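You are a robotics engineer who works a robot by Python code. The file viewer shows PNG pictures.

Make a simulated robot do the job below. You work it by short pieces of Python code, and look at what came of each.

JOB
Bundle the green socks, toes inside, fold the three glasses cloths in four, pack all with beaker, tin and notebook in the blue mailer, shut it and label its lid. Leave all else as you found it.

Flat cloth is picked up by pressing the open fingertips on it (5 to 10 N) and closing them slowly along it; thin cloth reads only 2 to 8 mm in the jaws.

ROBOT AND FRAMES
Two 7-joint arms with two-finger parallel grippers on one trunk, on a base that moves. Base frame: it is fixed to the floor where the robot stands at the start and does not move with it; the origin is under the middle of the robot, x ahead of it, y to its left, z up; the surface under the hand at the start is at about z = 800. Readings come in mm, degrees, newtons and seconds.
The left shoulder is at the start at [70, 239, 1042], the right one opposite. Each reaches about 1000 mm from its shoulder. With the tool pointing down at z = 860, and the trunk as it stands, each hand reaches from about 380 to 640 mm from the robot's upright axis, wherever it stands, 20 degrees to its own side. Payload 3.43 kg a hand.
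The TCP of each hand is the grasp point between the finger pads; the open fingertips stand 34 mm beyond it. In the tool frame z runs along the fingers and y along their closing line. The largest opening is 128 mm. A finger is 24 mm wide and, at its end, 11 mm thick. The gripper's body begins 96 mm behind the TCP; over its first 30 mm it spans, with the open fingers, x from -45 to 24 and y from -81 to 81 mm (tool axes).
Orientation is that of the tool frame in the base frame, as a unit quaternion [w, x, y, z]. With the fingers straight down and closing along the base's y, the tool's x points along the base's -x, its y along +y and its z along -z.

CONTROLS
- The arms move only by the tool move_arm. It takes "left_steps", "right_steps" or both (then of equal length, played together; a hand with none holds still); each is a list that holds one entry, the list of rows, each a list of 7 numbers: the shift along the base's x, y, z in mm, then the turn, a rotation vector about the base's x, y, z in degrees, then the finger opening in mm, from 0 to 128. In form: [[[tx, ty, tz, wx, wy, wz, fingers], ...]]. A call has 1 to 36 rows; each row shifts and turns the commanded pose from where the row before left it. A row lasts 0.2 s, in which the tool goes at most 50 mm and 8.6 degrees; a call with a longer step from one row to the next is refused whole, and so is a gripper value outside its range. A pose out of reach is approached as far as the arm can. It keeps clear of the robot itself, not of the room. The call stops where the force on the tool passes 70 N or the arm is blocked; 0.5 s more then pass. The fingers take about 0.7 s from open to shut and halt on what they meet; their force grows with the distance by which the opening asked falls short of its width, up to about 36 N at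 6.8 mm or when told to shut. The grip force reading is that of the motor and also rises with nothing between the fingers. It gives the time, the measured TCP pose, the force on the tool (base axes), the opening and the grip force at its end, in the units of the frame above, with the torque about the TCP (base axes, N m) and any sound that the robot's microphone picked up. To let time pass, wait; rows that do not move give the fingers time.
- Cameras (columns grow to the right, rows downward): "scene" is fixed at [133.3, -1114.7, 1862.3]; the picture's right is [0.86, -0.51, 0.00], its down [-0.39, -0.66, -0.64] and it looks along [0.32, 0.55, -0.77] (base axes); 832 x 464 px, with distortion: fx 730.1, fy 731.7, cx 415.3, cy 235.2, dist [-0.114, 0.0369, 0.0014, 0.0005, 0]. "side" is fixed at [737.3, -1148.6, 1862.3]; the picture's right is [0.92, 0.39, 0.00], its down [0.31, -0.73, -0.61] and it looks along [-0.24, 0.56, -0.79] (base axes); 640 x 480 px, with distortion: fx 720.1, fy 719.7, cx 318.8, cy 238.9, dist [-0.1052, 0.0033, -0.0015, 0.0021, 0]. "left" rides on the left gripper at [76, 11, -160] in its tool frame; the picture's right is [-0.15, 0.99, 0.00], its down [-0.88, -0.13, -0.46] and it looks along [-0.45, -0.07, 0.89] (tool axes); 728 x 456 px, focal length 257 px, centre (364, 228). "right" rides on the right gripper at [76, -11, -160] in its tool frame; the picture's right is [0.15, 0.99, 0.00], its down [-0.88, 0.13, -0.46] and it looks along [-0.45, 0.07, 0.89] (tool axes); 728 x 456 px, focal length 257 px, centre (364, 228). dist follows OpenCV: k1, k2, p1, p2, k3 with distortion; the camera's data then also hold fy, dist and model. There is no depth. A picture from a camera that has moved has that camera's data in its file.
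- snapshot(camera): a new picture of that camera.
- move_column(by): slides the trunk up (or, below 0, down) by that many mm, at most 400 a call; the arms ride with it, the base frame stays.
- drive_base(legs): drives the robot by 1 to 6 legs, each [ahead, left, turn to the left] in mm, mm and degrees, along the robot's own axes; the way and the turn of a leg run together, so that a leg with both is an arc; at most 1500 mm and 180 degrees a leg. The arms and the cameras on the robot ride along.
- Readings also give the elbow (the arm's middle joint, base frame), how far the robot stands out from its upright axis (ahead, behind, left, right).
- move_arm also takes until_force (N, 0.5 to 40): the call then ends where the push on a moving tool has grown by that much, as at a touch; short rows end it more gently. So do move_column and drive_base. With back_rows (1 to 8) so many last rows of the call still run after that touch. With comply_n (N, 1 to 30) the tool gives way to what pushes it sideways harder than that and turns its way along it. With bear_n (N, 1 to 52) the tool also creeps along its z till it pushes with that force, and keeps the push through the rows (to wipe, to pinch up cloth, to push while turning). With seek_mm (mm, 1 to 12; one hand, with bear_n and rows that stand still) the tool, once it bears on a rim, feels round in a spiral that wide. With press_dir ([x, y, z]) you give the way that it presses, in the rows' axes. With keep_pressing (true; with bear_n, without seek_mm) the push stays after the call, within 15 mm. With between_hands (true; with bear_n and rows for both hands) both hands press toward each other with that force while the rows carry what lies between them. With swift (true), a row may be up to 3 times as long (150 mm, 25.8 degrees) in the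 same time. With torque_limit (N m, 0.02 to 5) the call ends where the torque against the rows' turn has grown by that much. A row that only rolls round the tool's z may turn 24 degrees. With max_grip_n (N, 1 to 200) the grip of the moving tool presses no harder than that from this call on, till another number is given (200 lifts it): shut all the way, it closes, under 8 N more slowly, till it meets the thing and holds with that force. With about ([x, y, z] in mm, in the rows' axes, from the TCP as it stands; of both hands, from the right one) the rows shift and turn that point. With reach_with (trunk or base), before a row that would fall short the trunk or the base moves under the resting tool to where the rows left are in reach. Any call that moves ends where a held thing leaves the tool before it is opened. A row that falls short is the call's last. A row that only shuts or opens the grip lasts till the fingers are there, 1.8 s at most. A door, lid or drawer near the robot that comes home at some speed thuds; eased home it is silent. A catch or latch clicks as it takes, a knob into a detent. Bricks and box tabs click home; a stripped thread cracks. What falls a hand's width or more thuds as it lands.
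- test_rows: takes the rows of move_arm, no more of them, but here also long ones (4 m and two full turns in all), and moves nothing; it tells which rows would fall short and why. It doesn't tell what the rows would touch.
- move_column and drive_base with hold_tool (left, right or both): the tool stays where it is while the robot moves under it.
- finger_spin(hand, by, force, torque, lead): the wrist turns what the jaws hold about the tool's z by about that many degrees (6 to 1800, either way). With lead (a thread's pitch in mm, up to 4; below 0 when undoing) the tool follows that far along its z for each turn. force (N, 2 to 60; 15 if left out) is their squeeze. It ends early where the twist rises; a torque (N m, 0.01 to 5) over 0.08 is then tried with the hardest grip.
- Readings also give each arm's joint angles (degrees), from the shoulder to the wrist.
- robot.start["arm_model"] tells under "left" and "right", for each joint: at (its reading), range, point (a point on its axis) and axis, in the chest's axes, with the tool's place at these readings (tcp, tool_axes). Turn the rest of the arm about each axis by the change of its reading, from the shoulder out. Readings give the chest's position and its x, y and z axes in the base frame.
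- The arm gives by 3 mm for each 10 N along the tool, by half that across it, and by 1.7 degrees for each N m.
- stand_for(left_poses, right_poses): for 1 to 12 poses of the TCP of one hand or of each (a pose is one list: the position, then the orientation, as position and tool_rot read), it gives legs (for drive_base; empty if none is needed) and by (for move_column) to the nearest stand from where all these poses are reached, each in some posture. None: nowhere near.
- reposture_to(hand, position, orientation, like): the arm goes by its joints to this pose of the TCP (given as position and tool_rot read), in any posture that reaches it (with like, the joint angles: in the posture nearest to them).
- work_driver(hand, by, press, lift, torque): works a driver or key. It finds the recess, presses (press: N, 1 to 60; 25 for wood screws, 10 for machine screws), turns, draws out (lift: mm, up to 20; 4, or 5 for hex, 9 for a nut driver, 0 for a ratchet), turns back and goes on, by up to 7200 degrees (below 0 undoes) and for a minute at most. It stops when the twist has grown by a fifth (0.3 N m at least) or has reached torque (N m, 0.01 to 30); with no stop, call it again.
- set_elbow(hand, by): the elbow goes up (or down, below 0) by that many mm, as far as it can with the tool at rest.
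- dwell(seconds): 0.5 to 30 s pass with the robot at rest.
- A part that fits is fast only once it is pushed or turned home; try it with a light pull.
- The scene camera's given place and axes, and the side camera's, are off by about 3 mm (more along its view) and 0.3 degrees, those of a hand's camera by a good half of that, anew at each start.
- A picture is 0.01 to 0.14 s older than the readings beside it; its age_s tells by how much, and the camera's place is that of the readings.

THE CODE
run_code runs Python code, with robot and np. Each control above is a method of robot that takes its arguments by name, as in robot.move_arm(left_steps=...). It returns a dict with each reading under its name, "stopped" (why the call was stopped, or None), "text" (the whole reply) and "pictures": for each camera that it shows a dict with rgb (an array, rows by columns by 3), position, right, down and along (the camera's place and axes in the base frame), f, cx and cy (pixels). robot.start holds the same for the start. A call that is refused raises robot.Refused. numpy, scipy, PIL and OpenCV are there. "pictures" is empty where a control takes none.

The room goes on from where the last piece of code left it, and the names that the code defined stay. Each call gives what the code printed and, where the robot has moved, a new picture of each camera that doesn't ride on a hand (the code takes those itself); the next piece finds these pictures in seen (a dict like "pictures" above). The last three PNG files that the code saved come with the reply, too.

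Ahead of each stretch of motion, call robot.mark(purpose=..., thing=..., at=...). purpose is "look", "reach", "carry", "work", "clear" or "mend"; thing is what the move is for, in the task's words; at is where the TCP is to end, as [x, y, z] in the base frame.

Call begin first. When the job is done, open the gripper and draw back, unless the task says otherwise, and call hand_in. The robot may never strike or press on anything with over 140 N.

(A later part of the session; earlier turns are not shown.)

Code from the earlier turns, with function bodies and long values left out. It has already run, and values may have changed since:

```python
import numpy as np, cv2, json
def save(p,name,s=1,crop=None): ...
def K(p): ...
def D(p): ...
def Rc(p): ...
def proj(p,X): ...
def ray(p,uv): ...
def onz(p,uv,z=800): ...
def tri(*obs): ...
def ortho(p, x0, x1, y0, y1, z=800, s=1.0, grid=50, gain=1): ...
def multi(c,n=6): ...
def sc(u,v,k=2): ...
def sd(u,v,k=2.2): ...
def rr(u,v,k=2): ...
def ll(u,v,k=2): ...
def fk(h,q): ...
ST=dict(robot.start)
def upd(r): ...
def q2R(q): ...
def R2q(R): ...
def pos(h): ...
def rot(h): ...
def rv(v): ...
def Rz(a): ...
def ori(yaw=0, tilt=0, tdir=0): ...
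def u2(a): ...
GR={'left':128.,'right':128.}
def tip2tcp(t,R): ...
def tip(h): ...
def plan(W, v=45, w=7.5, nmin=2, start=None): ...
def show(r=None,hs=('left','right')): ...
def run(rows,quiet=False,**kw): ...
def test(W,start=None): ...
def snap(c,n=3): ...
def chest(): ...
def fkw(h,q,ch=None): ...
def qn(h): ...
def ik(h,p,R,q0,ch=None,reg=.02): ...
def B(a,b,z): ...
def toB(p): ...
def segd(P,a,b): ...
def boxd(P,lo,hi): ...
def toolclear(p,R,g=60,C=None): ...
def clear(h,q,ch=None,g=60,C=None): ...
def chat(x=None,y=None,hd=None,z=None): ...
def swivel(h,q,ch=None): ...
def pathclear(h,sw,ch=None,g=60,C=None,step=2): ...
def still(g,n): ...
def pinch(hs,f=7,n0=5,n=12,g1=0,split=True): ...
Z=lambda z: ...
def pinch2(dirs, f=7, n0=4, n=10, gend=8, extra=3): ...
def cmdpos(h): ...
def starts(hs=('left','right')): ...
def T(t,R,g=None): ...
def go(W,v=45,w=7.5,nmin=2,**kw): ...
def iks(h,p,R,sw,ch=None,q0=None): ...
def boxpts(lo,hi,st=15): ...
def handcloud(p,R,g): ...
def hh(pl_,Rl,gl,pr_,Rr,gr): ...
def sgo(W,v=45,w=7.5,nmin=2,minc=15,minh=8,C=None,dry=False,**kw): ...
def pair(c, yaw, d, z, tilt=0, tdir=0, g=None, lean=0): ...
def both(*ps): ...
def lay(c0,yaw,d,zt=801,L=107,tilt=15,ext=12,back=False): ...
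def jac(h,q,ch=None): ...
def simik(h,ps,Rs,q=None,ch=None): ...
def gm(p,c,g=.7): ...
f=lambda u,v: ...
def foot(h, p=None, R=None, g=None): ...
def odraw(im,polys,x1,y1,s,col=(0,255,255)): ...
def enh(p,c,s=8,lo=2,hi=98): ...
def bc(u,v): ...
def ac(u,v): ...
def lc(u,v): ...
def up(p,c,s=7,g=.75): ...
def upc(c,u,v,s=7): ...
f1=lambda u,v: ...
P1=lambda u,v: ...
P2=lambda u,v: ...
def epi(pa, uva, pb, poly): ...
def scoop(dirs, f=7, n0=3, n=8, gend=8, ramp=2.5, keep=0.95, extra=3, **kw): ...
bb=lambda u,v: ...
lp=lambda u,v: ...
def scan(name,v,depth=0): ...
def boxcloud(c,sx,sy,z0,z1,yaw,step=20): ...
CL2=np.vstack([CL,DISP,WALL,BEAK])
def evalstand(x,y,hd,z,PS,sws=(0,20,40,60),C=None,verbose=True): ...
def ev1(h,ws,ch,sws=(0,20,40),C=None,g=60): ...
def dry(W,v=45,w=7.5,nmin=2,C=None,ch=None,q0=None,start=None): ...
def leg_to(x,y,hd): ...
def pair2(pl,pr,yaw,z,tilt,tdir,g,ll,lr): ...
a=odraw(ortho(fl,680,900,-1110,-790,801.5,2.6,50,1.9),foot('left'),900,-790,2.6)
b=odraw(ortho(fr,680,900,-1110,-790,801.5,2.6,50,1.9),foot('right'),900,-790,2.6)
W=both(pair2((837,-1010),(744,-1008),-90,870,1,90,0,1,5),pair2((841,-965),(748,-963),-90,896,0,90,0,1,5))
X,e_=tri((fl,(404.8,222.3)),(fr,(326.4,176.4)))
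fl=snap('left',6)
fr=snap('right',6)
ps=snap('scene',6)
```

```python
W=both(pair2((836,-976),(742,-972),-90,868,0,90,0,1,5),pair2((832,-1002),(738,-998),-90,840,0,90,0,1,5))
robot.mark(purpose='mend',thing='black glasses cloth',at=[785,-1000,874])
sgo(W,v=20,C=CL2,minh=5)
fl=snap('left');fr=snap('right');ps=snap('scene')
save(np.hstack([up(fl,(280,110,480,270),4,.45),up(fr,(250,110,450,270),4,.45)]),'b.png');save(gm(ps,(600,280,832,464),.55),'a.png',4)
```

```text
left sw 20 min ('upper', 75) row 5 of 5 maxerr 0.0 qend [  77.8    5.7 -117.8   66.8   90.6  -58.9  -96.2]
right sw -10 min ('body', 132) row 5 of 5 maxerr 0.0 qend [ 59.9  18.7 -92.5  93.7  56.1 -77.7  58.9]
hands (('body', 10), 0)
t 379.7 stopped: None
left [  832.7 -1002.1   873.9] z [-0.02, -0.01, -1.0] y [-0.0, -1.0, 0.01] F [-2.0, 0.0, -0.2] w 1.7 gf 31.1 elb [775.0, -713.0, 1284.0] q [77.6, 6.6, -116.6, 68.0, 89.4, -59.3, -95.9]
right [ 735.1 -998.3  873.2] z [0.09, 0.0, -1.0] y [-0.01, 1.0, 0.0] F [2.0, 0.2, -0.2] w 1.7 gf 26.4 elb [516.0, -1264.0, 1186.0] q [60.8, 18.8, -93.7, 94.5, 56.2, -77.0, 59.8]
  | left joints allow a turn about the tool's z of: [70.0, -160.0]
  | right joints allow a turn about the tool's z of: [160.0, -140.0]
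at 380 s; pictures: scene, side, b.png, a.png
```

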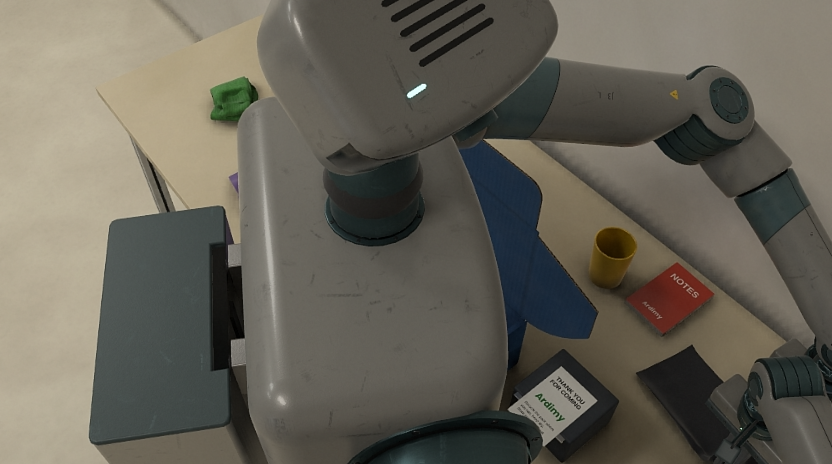

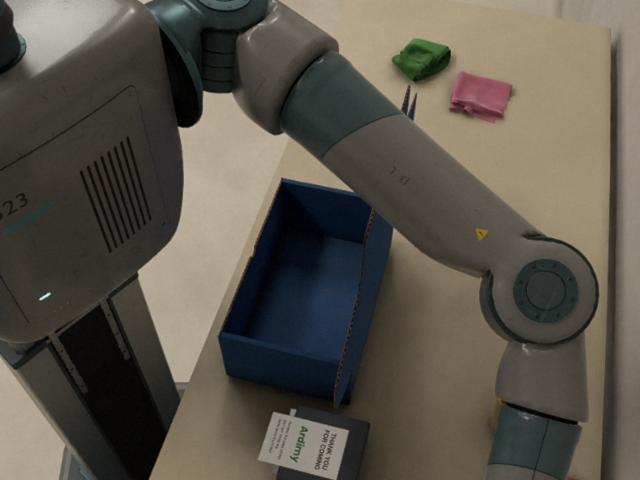

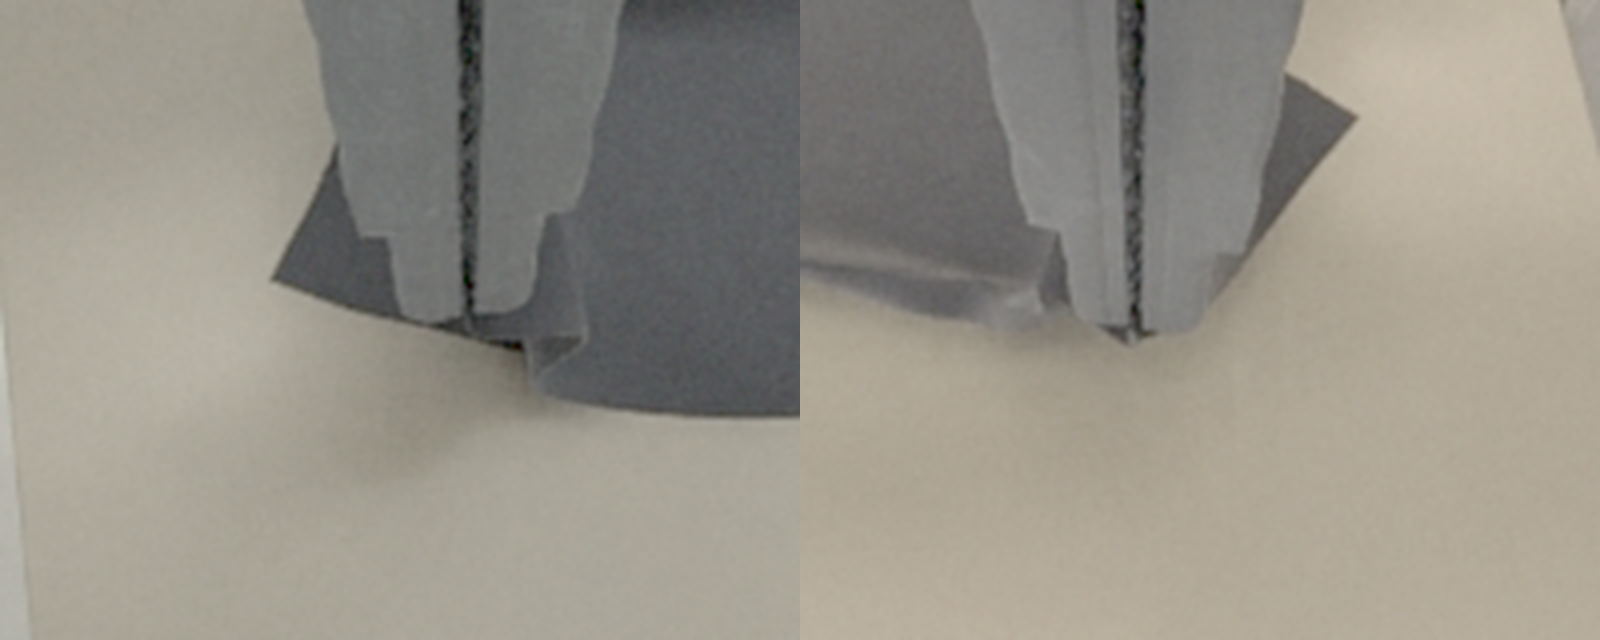

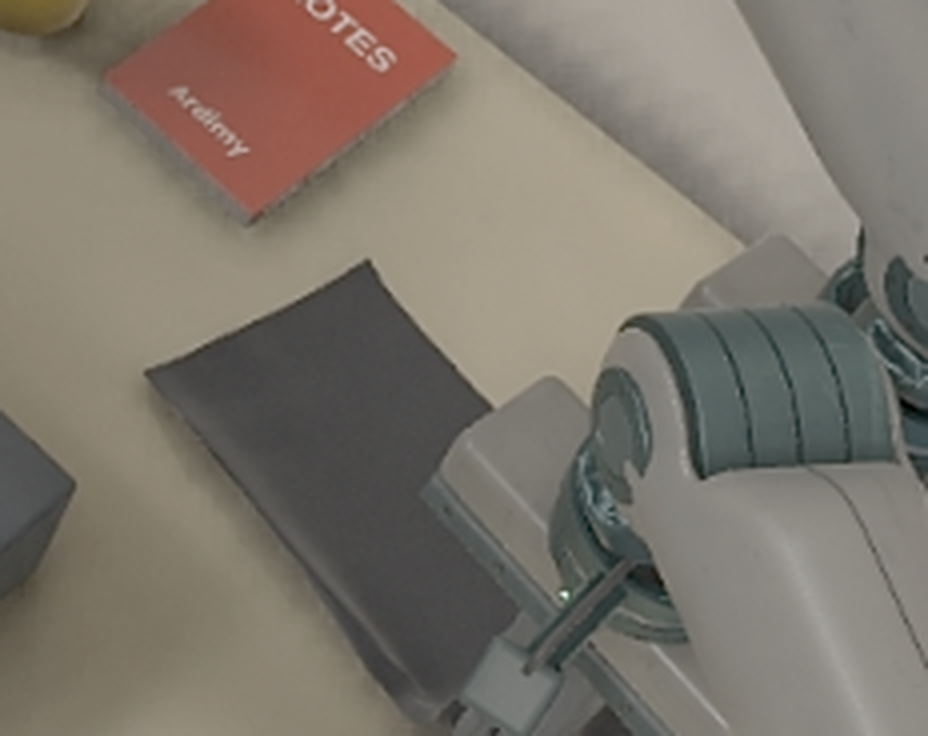

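```python
print(tri((fl,(411.5,199.8)),(fr,(310,240.2))))
W=both(pair2((832,-1022),(738,-1019),-90,820,1,90,0,.5,5),pair2((832,-1037),(740,-1034),-90,807,2,90,0,0,5))
robot.mark(purpose='mend',thing='black glasses cloth',at=[786,-1036,841])
sgo(W,v=15,C=CL2,minh=5)
fl=snap('left');fr=snap('right')
a=odraw(ortho(fl,700,880,-1090,-960,801.5,4.5,50,1.9),foot('left'),880,-960,4.5);b=odraw(ortho(fr,700,880,-1090,-960,801.5,4.5,50,1.9),foot('right'),880,-960,4.5)
save(np.hstack([a,b]),'a.png');save(np.hstack([up(fl,(280,110,480,270),4,.45),up(fr,(250,110,450,270),4,.45)]),'b.png');print(ST['left_wrist_torque'])
```

```text
(array([  812.4, -1047.4,   798. ]), [0.4, 0.4])
left sw 19 min ('upper', 53) row 5 of 5 maxerr 0.0 qend [  73.2   -2.3 -118.    52.8   91.8  -60.4 -100.9]
right sw -9 min ('body', 132) row 0 of 5 maxerr 0.0 qend [ 57.4  22.1 -91.7  89.7  56.4 -72.   52.5]
hands (('body', 8), 5)
t 381.2 stopped: None
left [  832.2 -1038.8   841.2] z [0.0, 0.04, -1.0] y [-0.0, -1.0, -0.04] F [-0.9, 0.3, 0.1] w 1.7 gf 31.0 elb [742.0, -767.0, 1252.0] q [72.7, -1.7, -116.3, 53.6, 89.7, -61.4, -100.4]
right [  736.6 -1034.7   842.9] z [0.09, 0.04, -1.0] y [0.01, 1.0, 0.04] F [0.5, 0.6, 4.1] w 1.7 gf 26.4 elb [495.0, -1282.0, 1179.0] q [58.9, 22.1, -93.8, 90.4, 57.3, -70.8, 54.4]
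  | left joints allow a turn about the tool's z of: [70.0, -160.0]
  | right joints allow a turn about the tool's z of: [160.0, -140.0]
[-0.05, -0.03, 0.01]
at 381 s; pictures: scene, side, a.png, b.png
```

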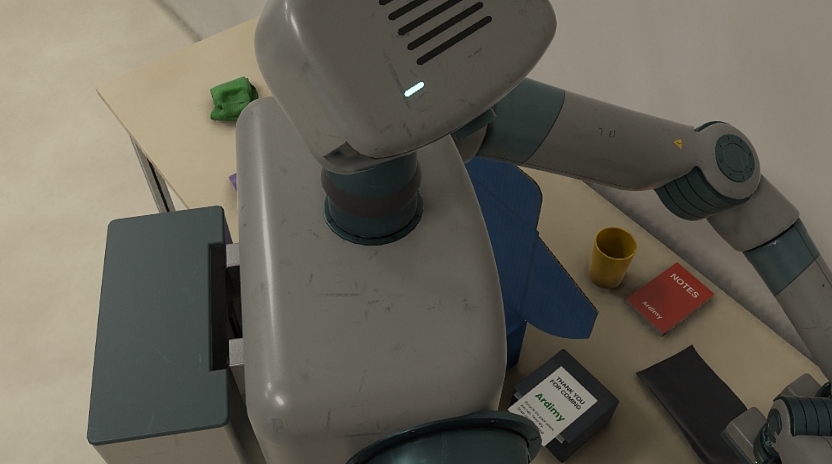

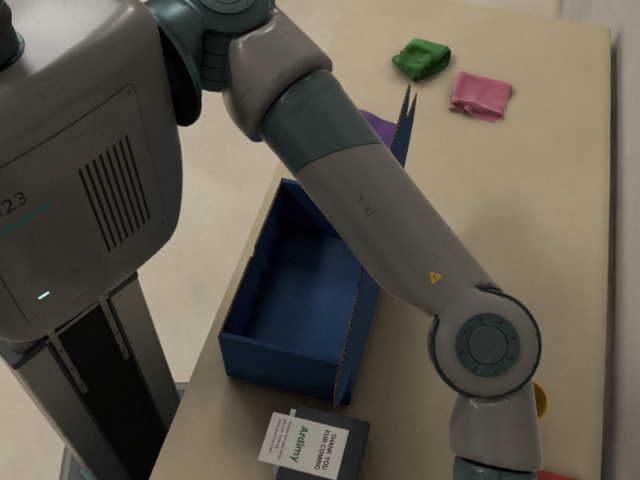

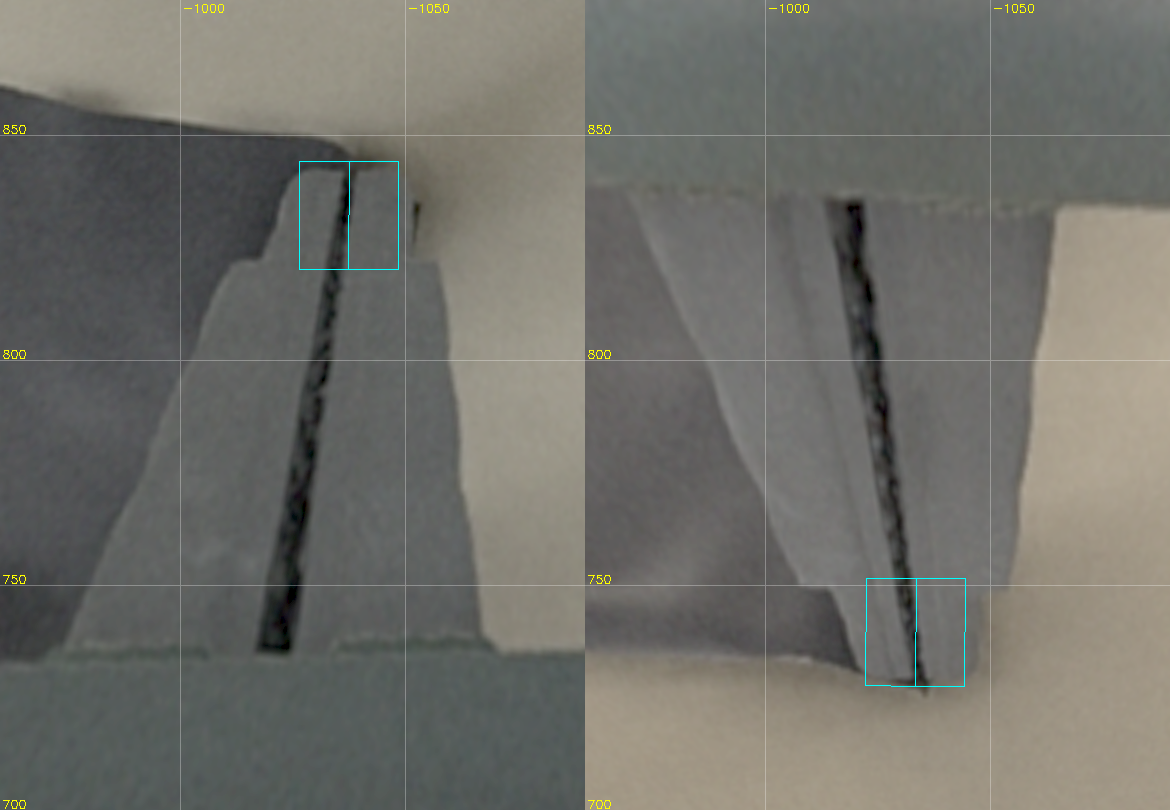

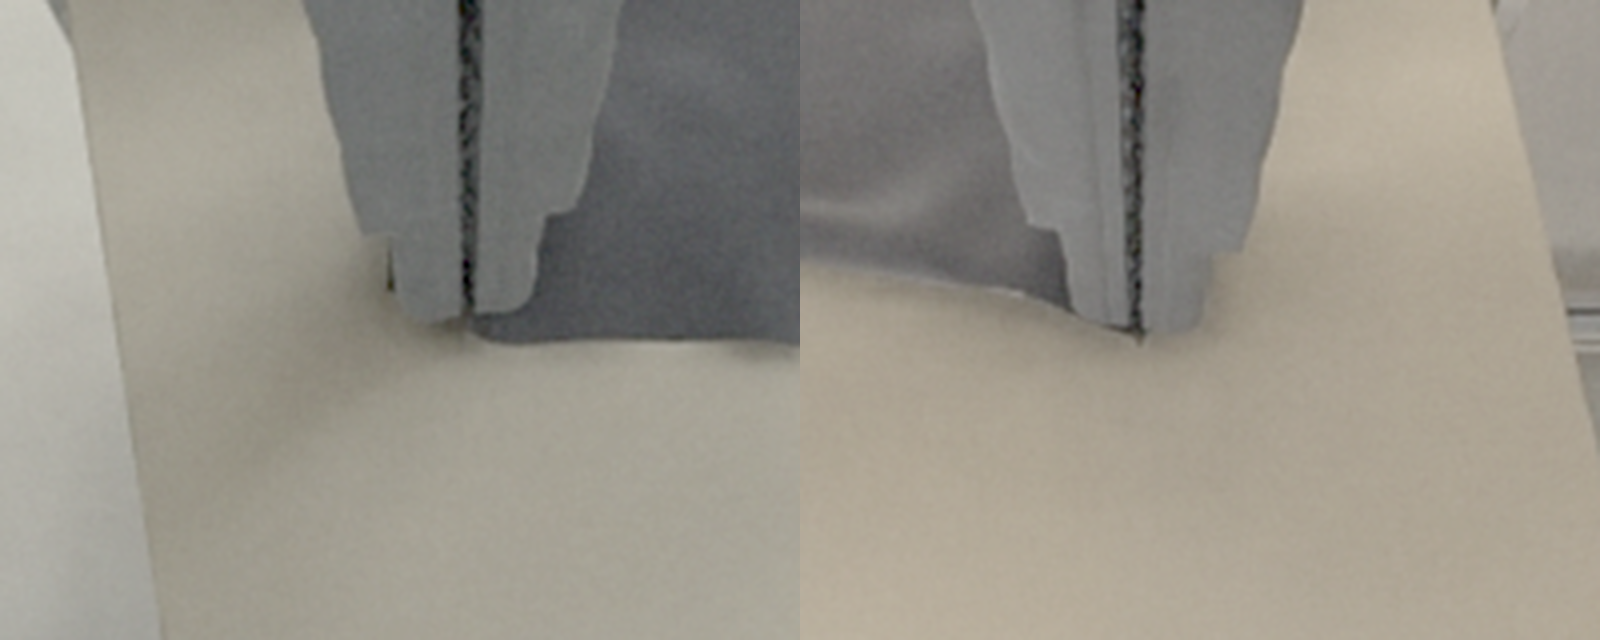

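```python
W=both(pair2((832,-1044),(740,-1034),-90,808,2,90,0,0,6),pair2((828,-1048),(739,-1034),-90,806,2.3,90,0,0,7))
W['left']=[(W['left'][0][0],W['left'][0][1],22),(W['left'][1][0],W['left'][1][1],34)]
W['right']=[(w[0]+[0,0,dz],w[1],0) for w,dz in zip(W['right'],(3,6))]
robot.mark(purpose='mend',thing='black glasses cloth',at=[828,-1049,840])
sgo(W,v=6,nmin=4,C=CL2,minh=5)
fl=snap('left');fr=snap('right')
a=odraw(ortho(fl,760,880,-1090,-990,801.5,7,50,1.9),foot('left'),880,-990,7)
save(a,'a.png');save(np.hstack([up(fl,(310,130,430,250),7,.45),up(fr,(290,130,410,250),7,.45)]),'b.png');print(ST['left_wrist_torque'])
```

```text
left sw 17 min ('upper', 51) row 0 of 4 maxerr 0.0 qend [  72.    -4.  -116.6   49.8   91.1  -61.7 -102. ]
right sw -7 min ('body', 143) row 0 of 4 maxerr 0.0 qend [ 58.5  23.1 -93.7  91.9  55.2 -69.9  55. ]
hands (('body', 9), 0)
t 383.2 stopped: None
left [  828.4 -1049.2   839.5] z [-0.0, 0.04, -1.0] y [-0.0, -1.0, -0.04] F [-0.1, 0.0, 0.3] w 33.6 gf 0.0 elb [736.0, -777.0, 1248.0] q [72.1, -3.1, -115.8, 51.6, 89.9, -61.8, -100.9]
right [  735.  -1035.8   846. ] z [0.12, 0.04, -0.99] y [-0.0, 1.0, 0.04] F [0.4, 0.2, -0.9] w 1.7 gf 26.1 elb [491.0, -1288.0, 1179.0] q [58.8, 23.0, -93.9, 92.6, 54.9, -70.5, 55.7]
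  | left joints allow a turn about the tool's z of: [70.0, -160.0]
  | right joints allow a turn about the tool's z of: [160.0, -130.0]
[-0.01, -0.01, -0.01]
at 383 s; pictures: scene, side, a.png, b.png
```

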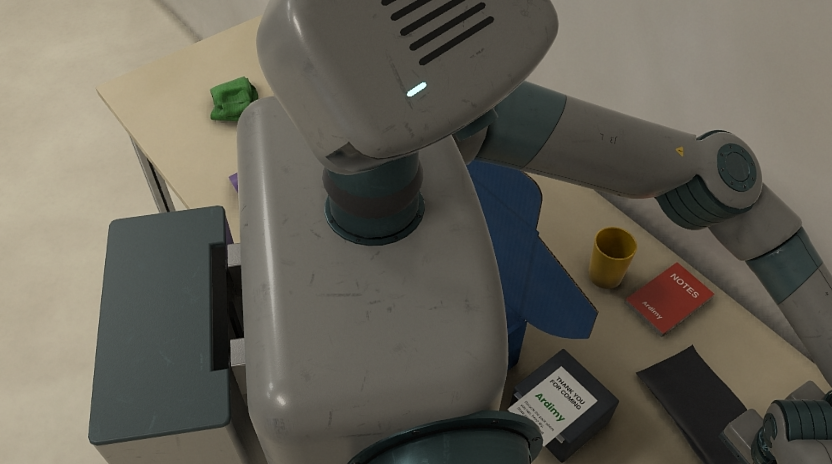

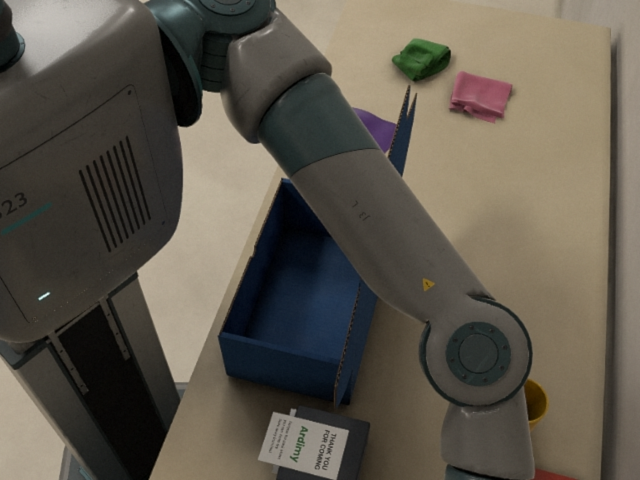

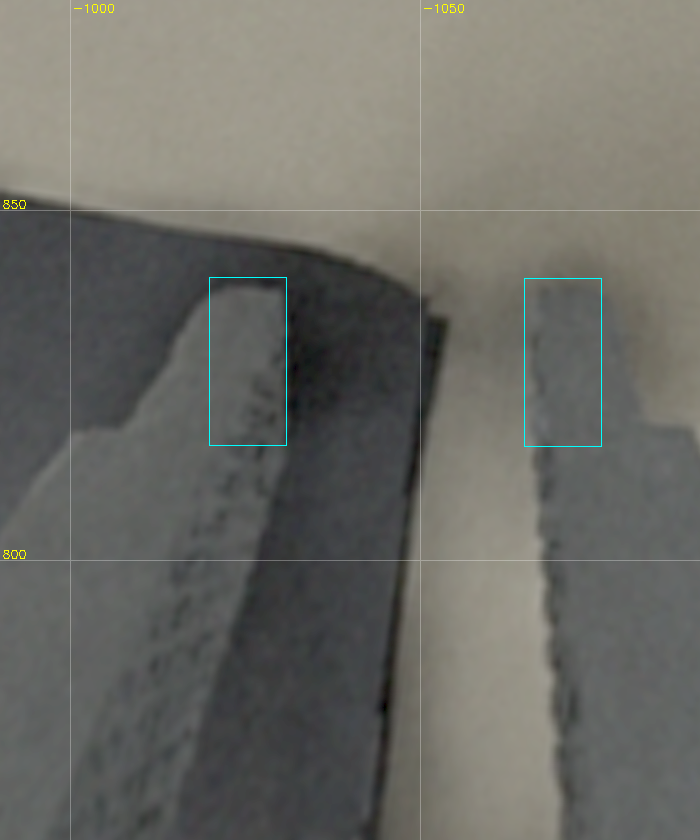

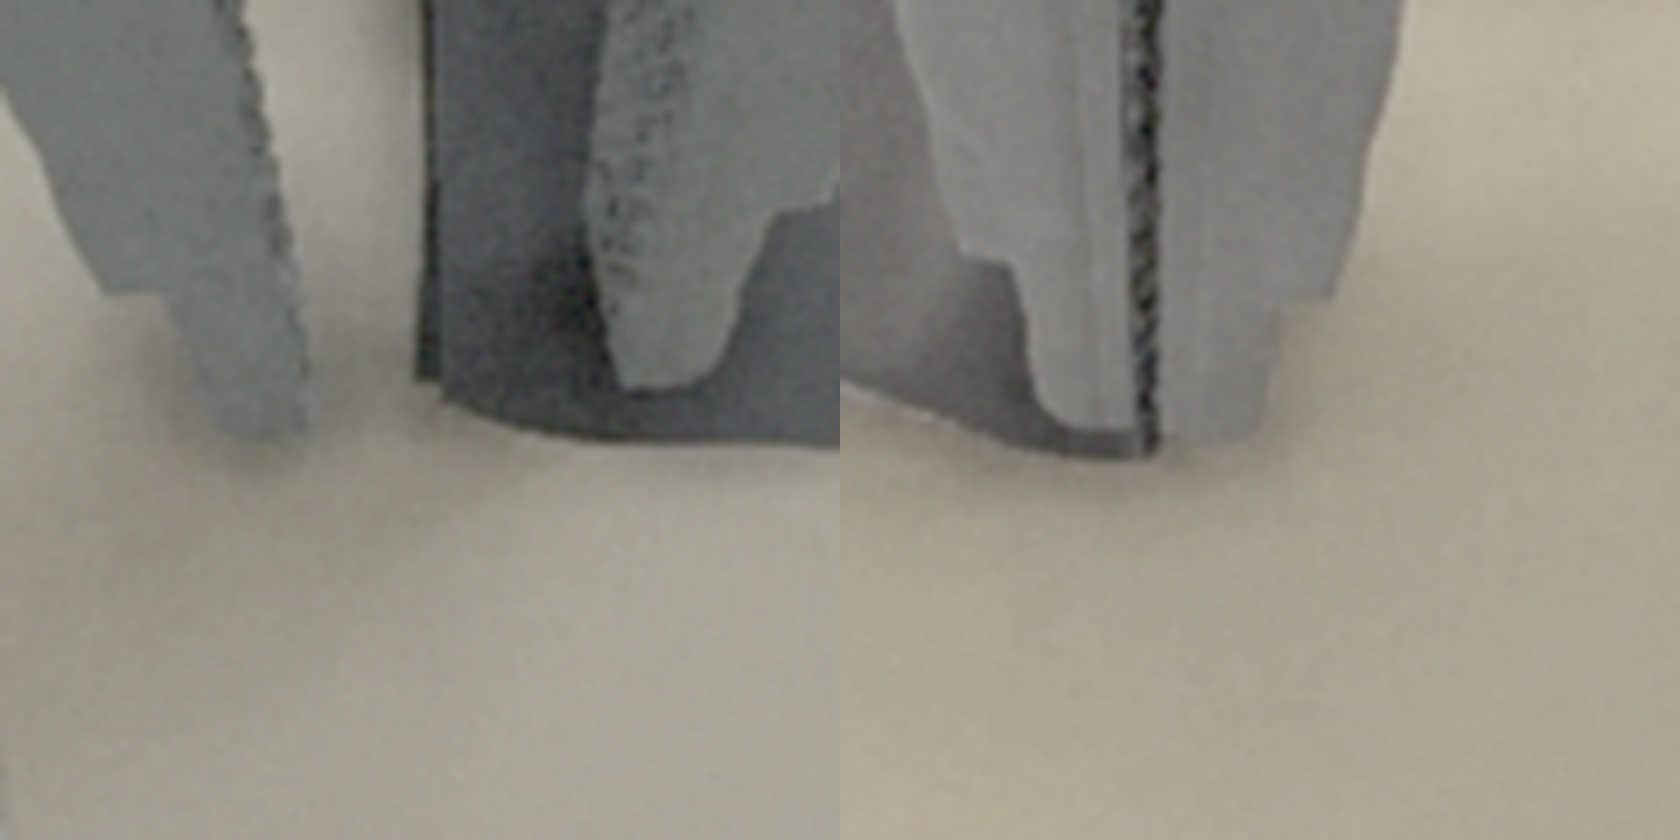

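```python
t0=np.array(ST['left_wrist_torque']);F0=np.array(ST['left_wrist_force'])
rows=[[0,2,-1.5,0,0,0,30],[0,1.5,-1.5,0,0,0,27]]+still(27,5)
r=run({'left':rows},bear_n=9)
def loadpt(h,t0=0,F0=0):
    F=np.array(ST[h+'_wrist_force'])-F0;t=np.array(ST[h+'_wrist_torque'])-t0
    # contact at 34 mm below the TCP: where along x, y it bears
    return np.round([(-t[1]*1000-34*F[0])/F[2],(t[0]*1000-34*F[1])/F[2]],1)
print(ST['left_wrist_torque'],ST['left_mean force'],loadpt('left',t0),np.degrees(np.arcsin(rot('left')[:2,2])))
fl=snap('left');save(odraw(ortho(fl,790,870,-1080,-1000,801.5,9,50,1.9),foot('left'),870,-1000,9),'a.png')
```

```text
t 384.8 stopped: None
left [  828.  -1046.7   835.2] z [0.0, 0.04, -1.0] y [0.0, -1.0, -0.04] F [-1.6, -0.2, 10.0] w 26.7 gf 0.0 elb [734.0, -777.0, 1244.0] q [71.6, -3.2, -115.8, 50.9, 89.6, -61.8, -101.3]
  | left_mean force: [-1.45, -0.35, 7.17]
  | right_mean force: [0.35, -0.11, -0.98]
  | left joints allow a turn about the tool's z of: [70.0, -270.0]
[0.08, -0.18, -0.01] [-1.45, -0.35, 7.17] [22.4  9.7] [0.  2.4]
at 385 s; pictures: scene, side, a.png
```

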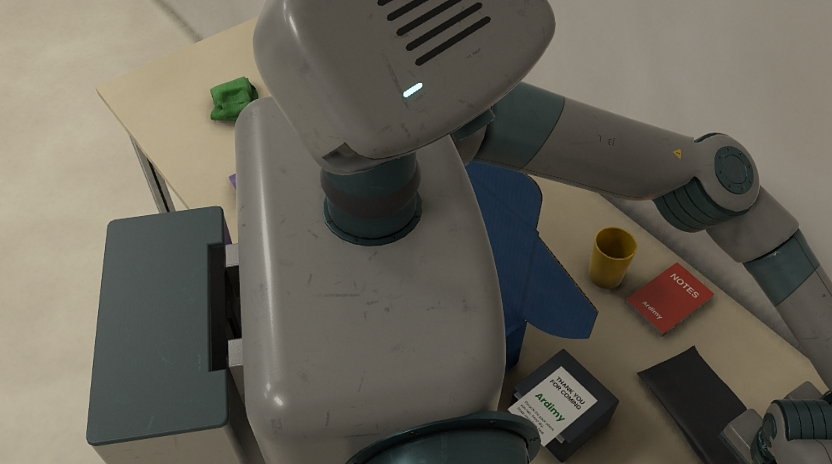

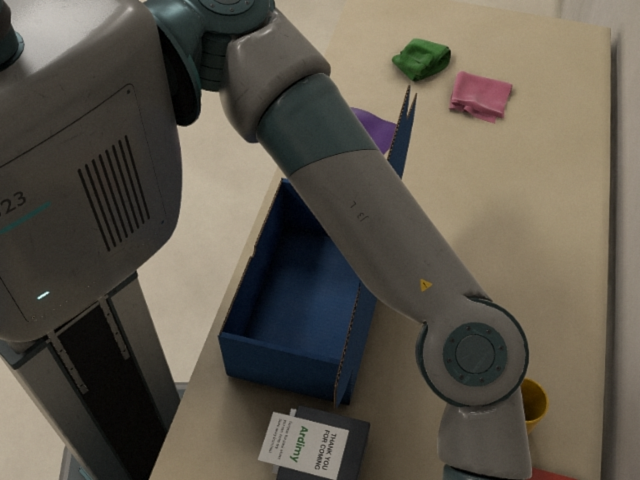

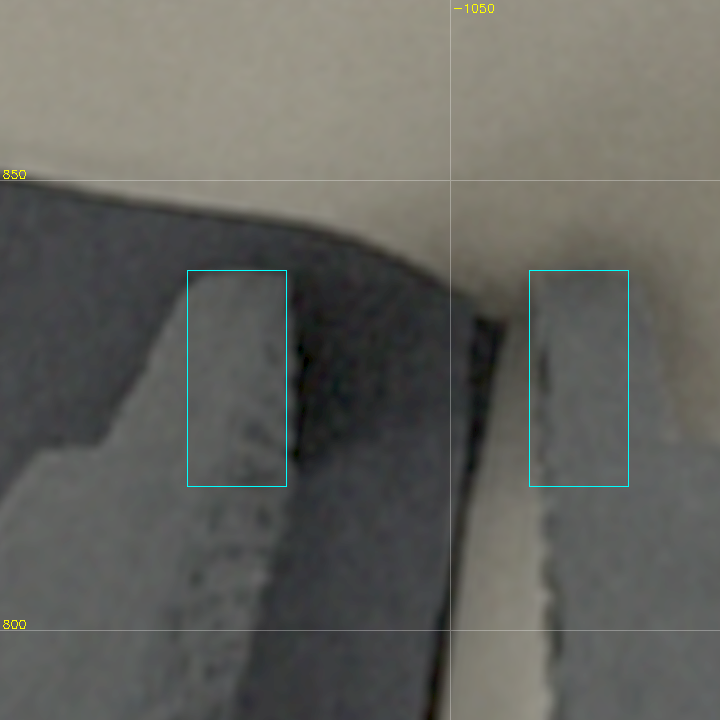

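```python
def scoop3(h,a,gs,tilts,t0,f=9,fend=3.5,n0=1):
    # close through the openings gs with the given tilts; the inner finger (toward compass a) stays
    d=u2(a);ax=np.array([d[1],-d[0],0]);rows=still(GR[h],n0);g0=GR[h]
    for g,t in zip(gs,tilts):
        w=ax*(t-t0);st=d*(g0-g)/2*.95-np.cross(np.radians(w),[0,0,-34.])*np.array([1,1,0])
        rows.append([*map(float,st),*map(float,w),float(g)]);g0,t0=g,t
    return rows
rows=scoop3('left',90,[24,21,18,15,12],[2.8,3.1,3.5,4.0,4.6],2.4)+still(12,1)
r=run({'left':rows},bear_n=9)
fl=snap('left');save(up(fl,(320,140,420,240),8,.42),'a.png');print(ST['left_wrist_torque'])
```

```text
t 386.4 stopped: None
left [  828.4 -1041.8   835.3] z [0.0, 0.07, -1.0] y [0.0, -1.0, -0.07] F [0.6, -2.4, 9.1] w 11.8 gf 0.7 elb [733.0, -779.0, 1244.0] q [71.6, -3.5, -116.0, 50.6, 89.5, -63.3, -101.1]
  | left joints allow a turn about the tool's z of: [70.0, -270.0]
[0.03, -0.05, 0.0]
at 386 s; pictures: scene, side, a.png
```

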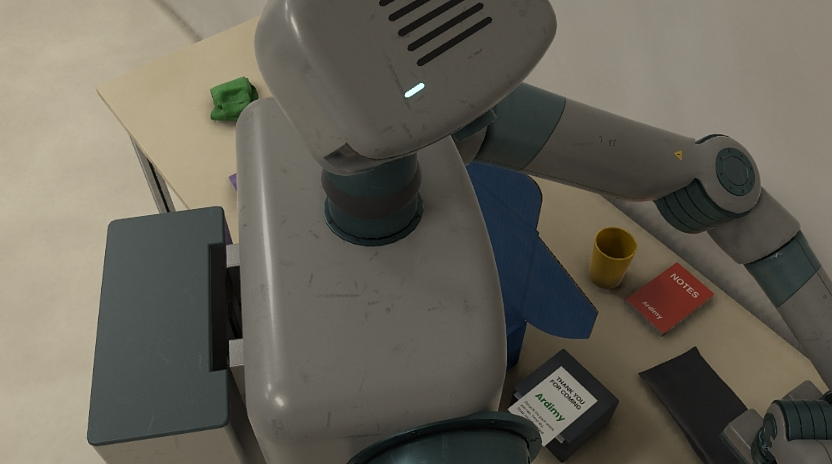

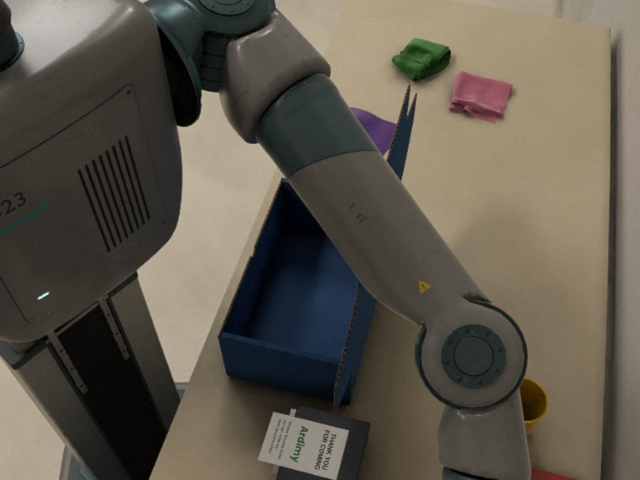

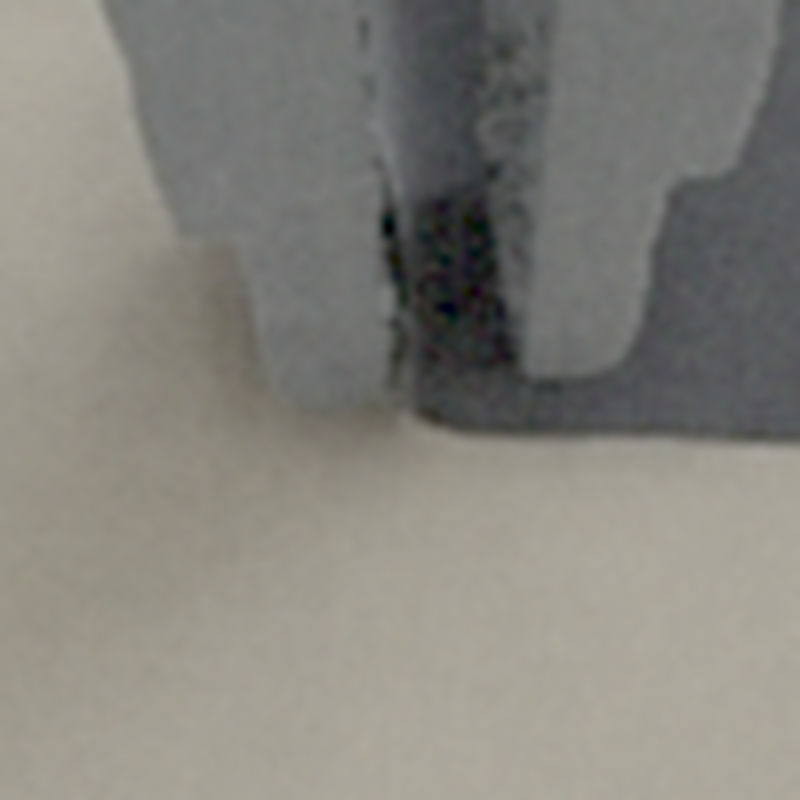

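```python
rows=scoop3('left',90,[7,0],[5.2,5.4],4.6,n0=0)+still(0,2)
r=run({'left':rows},bear_n=5)
if ST['left_grasp_force']<20: r=run({'left':still(0,3)},bear_n=1.5)
fl=snap('left');save(up(fl,(320,140,420,240),8,.42),'a.png')
W=both(pair2((829,-1024),(740,-1022),-90,845,2,90,0,1,7))
robot.mark(purpose='work',thing='black glasses cloth',at=[785,-1023,879])
sgo(W,v=18,C=CL2,minh=5)
fl=snap('left');fr=snap('right')
save(np.hstack([up(fl,(290,110,460,260),4.6,.5),up(fr,(270,110,440,260),4.6,.5)]),'b.png')
```

```text
t 387.4 stopped: None
left [  828.2 -1035.8   835.4] z [-0.0, 0.09, -1.0] y [0.0, -1.0, -0.09] F [-0.7, -1.0, 5.6] w 6.5 gf 4.1 elb [735.0, -777.0, 1245.0] q [71.8, -3.2, -116.2, 51.1, 89.4, -64.1, -100.7]
  | left_mean force: [-0.78, -1.11, 5.47]
  | right_mean force: [0.48, -0.04, -1.02]
  | left joints allow a turn about the tool's z of: [70.0, -270.0]
t 388.2 stopped: None
left [  828.  -1035.1   836.1] z [-0.0, 0.09, -1.0] y [0.0, -1.0, -0.09] F [-0.5, -0.1, 2.9] w 1.9 gf 33.6 elb [735.0, -776.0, 1246.0] q [71.9, -3.1, -116.2, 51.4, 89.4, -64.3, -100.6]
  | left_mean force: [-0.57, -0.29, 3.54]
  | right_mean force: [0.37, -0.06, -0.99]
  | left joints allow a turn about the tool's z of: [70.0, -180.0]
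left sw 16 min ('upper', 48) row 0 of 4 maxerr 0.0 qend [  76.1    2.1 -114.6   61.4   89.9  -63.7  -97.7]
right sw -7 min ('body', 143) row 0 of 4 maxerr 0.0 qend [ 61.3  22.7 -93.7  95.7  56.7 -73.1  58. ]
hands (('body', 9), 0)
t 389.4 stopped: None
left [  829.2 -1025.2   878.9] z [-0.02, 0.04, -1.0] y [0.0, -1.0, -0.04] F [-0.6, 0.1, -0.5] w 1.7 gf 33.2 elb [762.0, -741.0, 1277.0] q [76.2, 2.7, -114.0, 62.7, 88.7, -64.2, -96.6]
right [  735.8 -1022.8   878.1] z [0.12, 0.04, -0.99] y [-0.0, 1.0, 0.04] F [0.4, -0.5, -1.2] w 1.7 gf 26.4 elb [499.0, -1287.9, 1191.0] q [60.6, 22.7, -92.6, 96.3, 56.1, -74.2, 57.9]
  | left joints allow a turn about the tool's z of: [70.0, -160.0]
  | right joints allow a turn about the tool's z of: [160.0, -140.0]
at 390 s; pictures: scene, side, a.png, b.png
```

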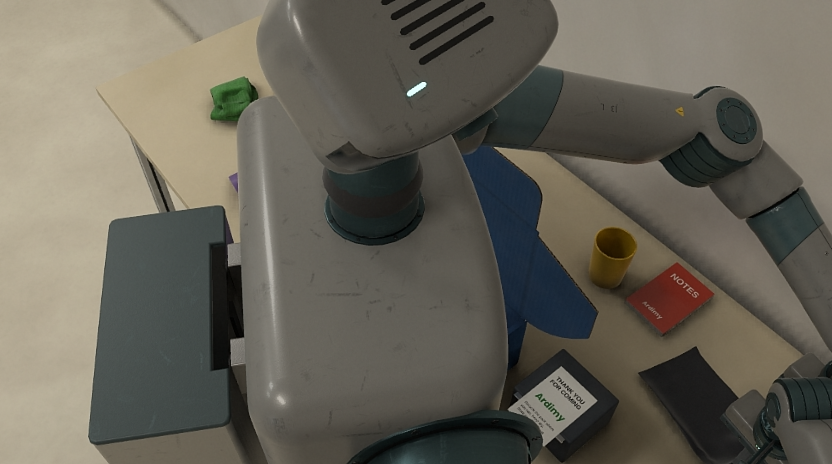

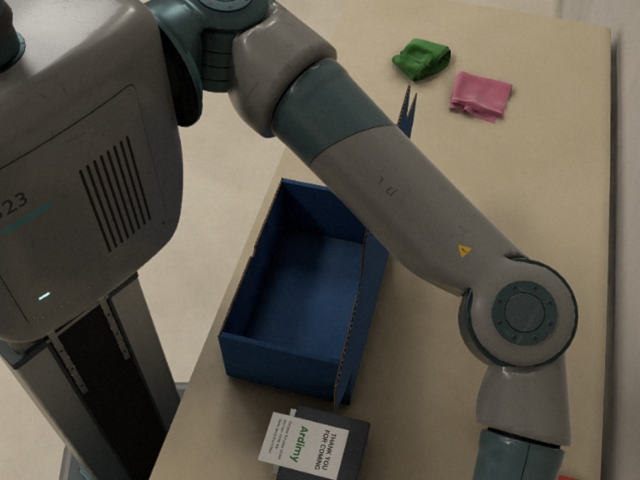

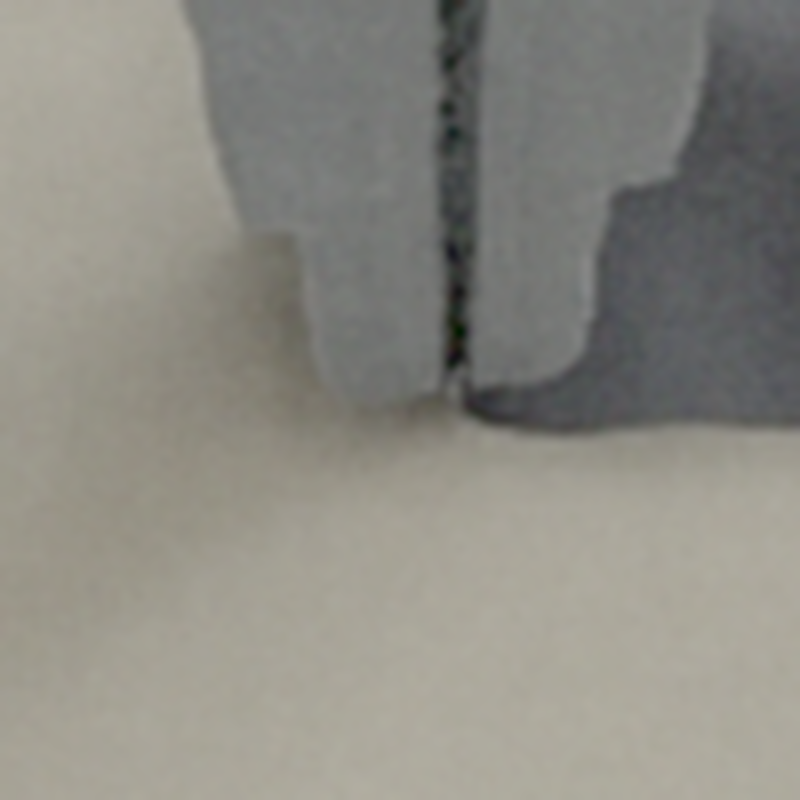

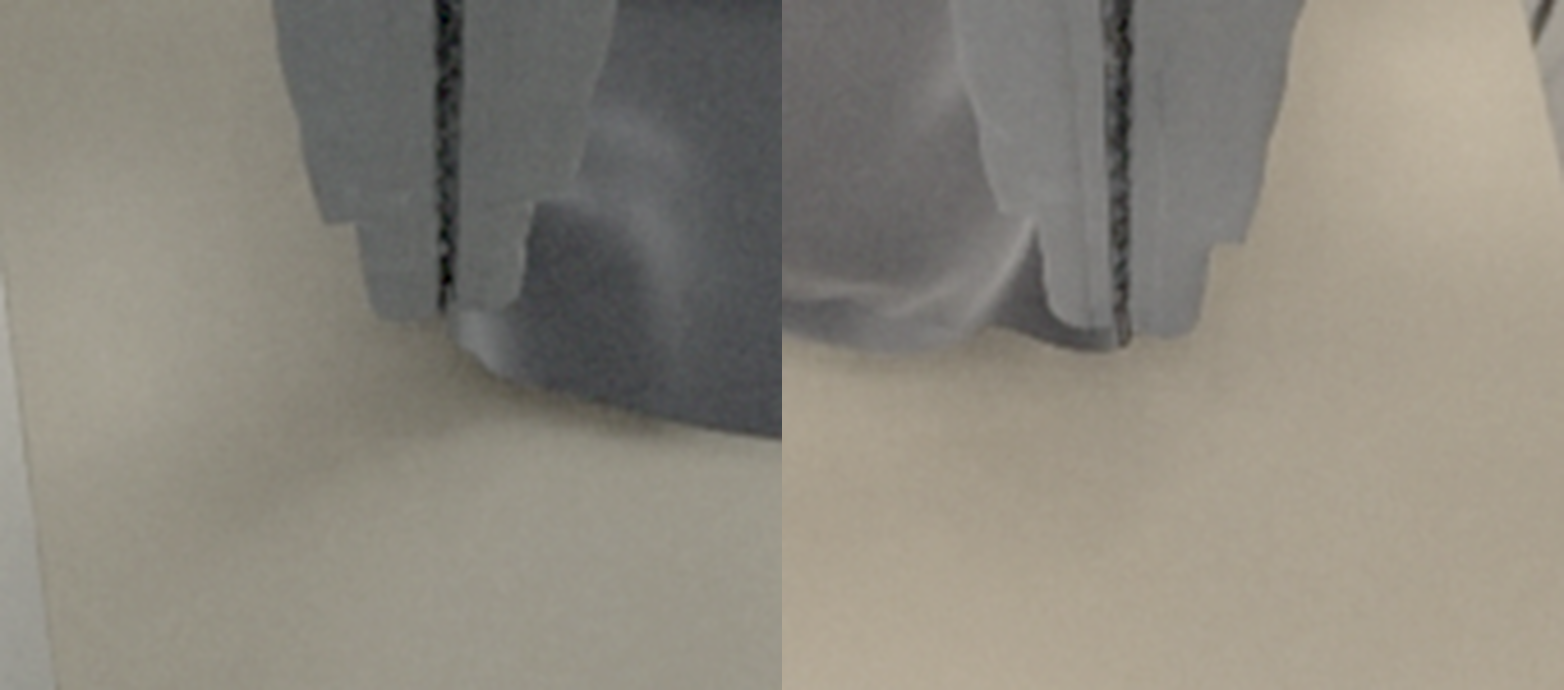

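```python
W=both(pair2((832,-1002),(743,-1001),-90,874,1,90,0,1.5,6.5),pair2((839,-950),(750,-949),-90,897,0,90,0,3,5))
robot.mark(purpose='work',thing='black glasses cloth',at=[795,-950,931])
sgo(W,v=25,C=CL2,minh=5)
fl=snap('left');fr=snap('right');ps=snap('scene')
a=odraw(ortho(fl,700,900,-1030,-770,801.5,3,50,1.9),foot('left'),900,-770,3);b=odraw(ortho(fr,700,900,-1030,-770,801.5,3,50,1.9),foot('right'),900,-770,3)
save(np.hstack([a,b]),'a.png');save(gm(ps,(600,280,832,464),.55),'b.png',4)
```

```text
left sw 16 min ('upper', 67) row 0 of 5 maxerr 0.0 qend [  81.1   15.6 -112.    78.6   89.   -64.8  -95.6]
right sw -8 min ('fing', 127) row 5 of 5 maxerr 0.0 qend [ 66.5  13.5 -94.3  95.7  61.5 -80.8  65.1]
hands (('body', 11), 0)
t 391.8 stopped: None
left [ 840.9 -949.5  931.5] z [-0.06, -0.0, -1.0] y [0.0, -1.0, 0.0] F [-0.8, 0.1, -0.4] w 1.7 gf 33.2 elb [797.0, -648.0, 1321.0] q [82.0, 15.9, -113.1, 79.7, 89.7, -63.8, -95.1]
right [ 746.6 -950.   931.4] z [0.1, 0.0, -1.0] y [0.0, 1.0, 0.0] F [1.1, -0.1, -0.6] w 1.7 gf 26.0 elb [548.0, -1237.0, 1210.0] q [64.7, 13.9, -91.8, 97.0, 59.3, -83.0, 65.0]
  | left joints allow a turn about the tool's z of: [70.0, -160.0]
  | right joints allow a turn about the tool's z of: [150.0, -140.0]
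at 392 s; pictures: scene, side, a.png, b.png
```

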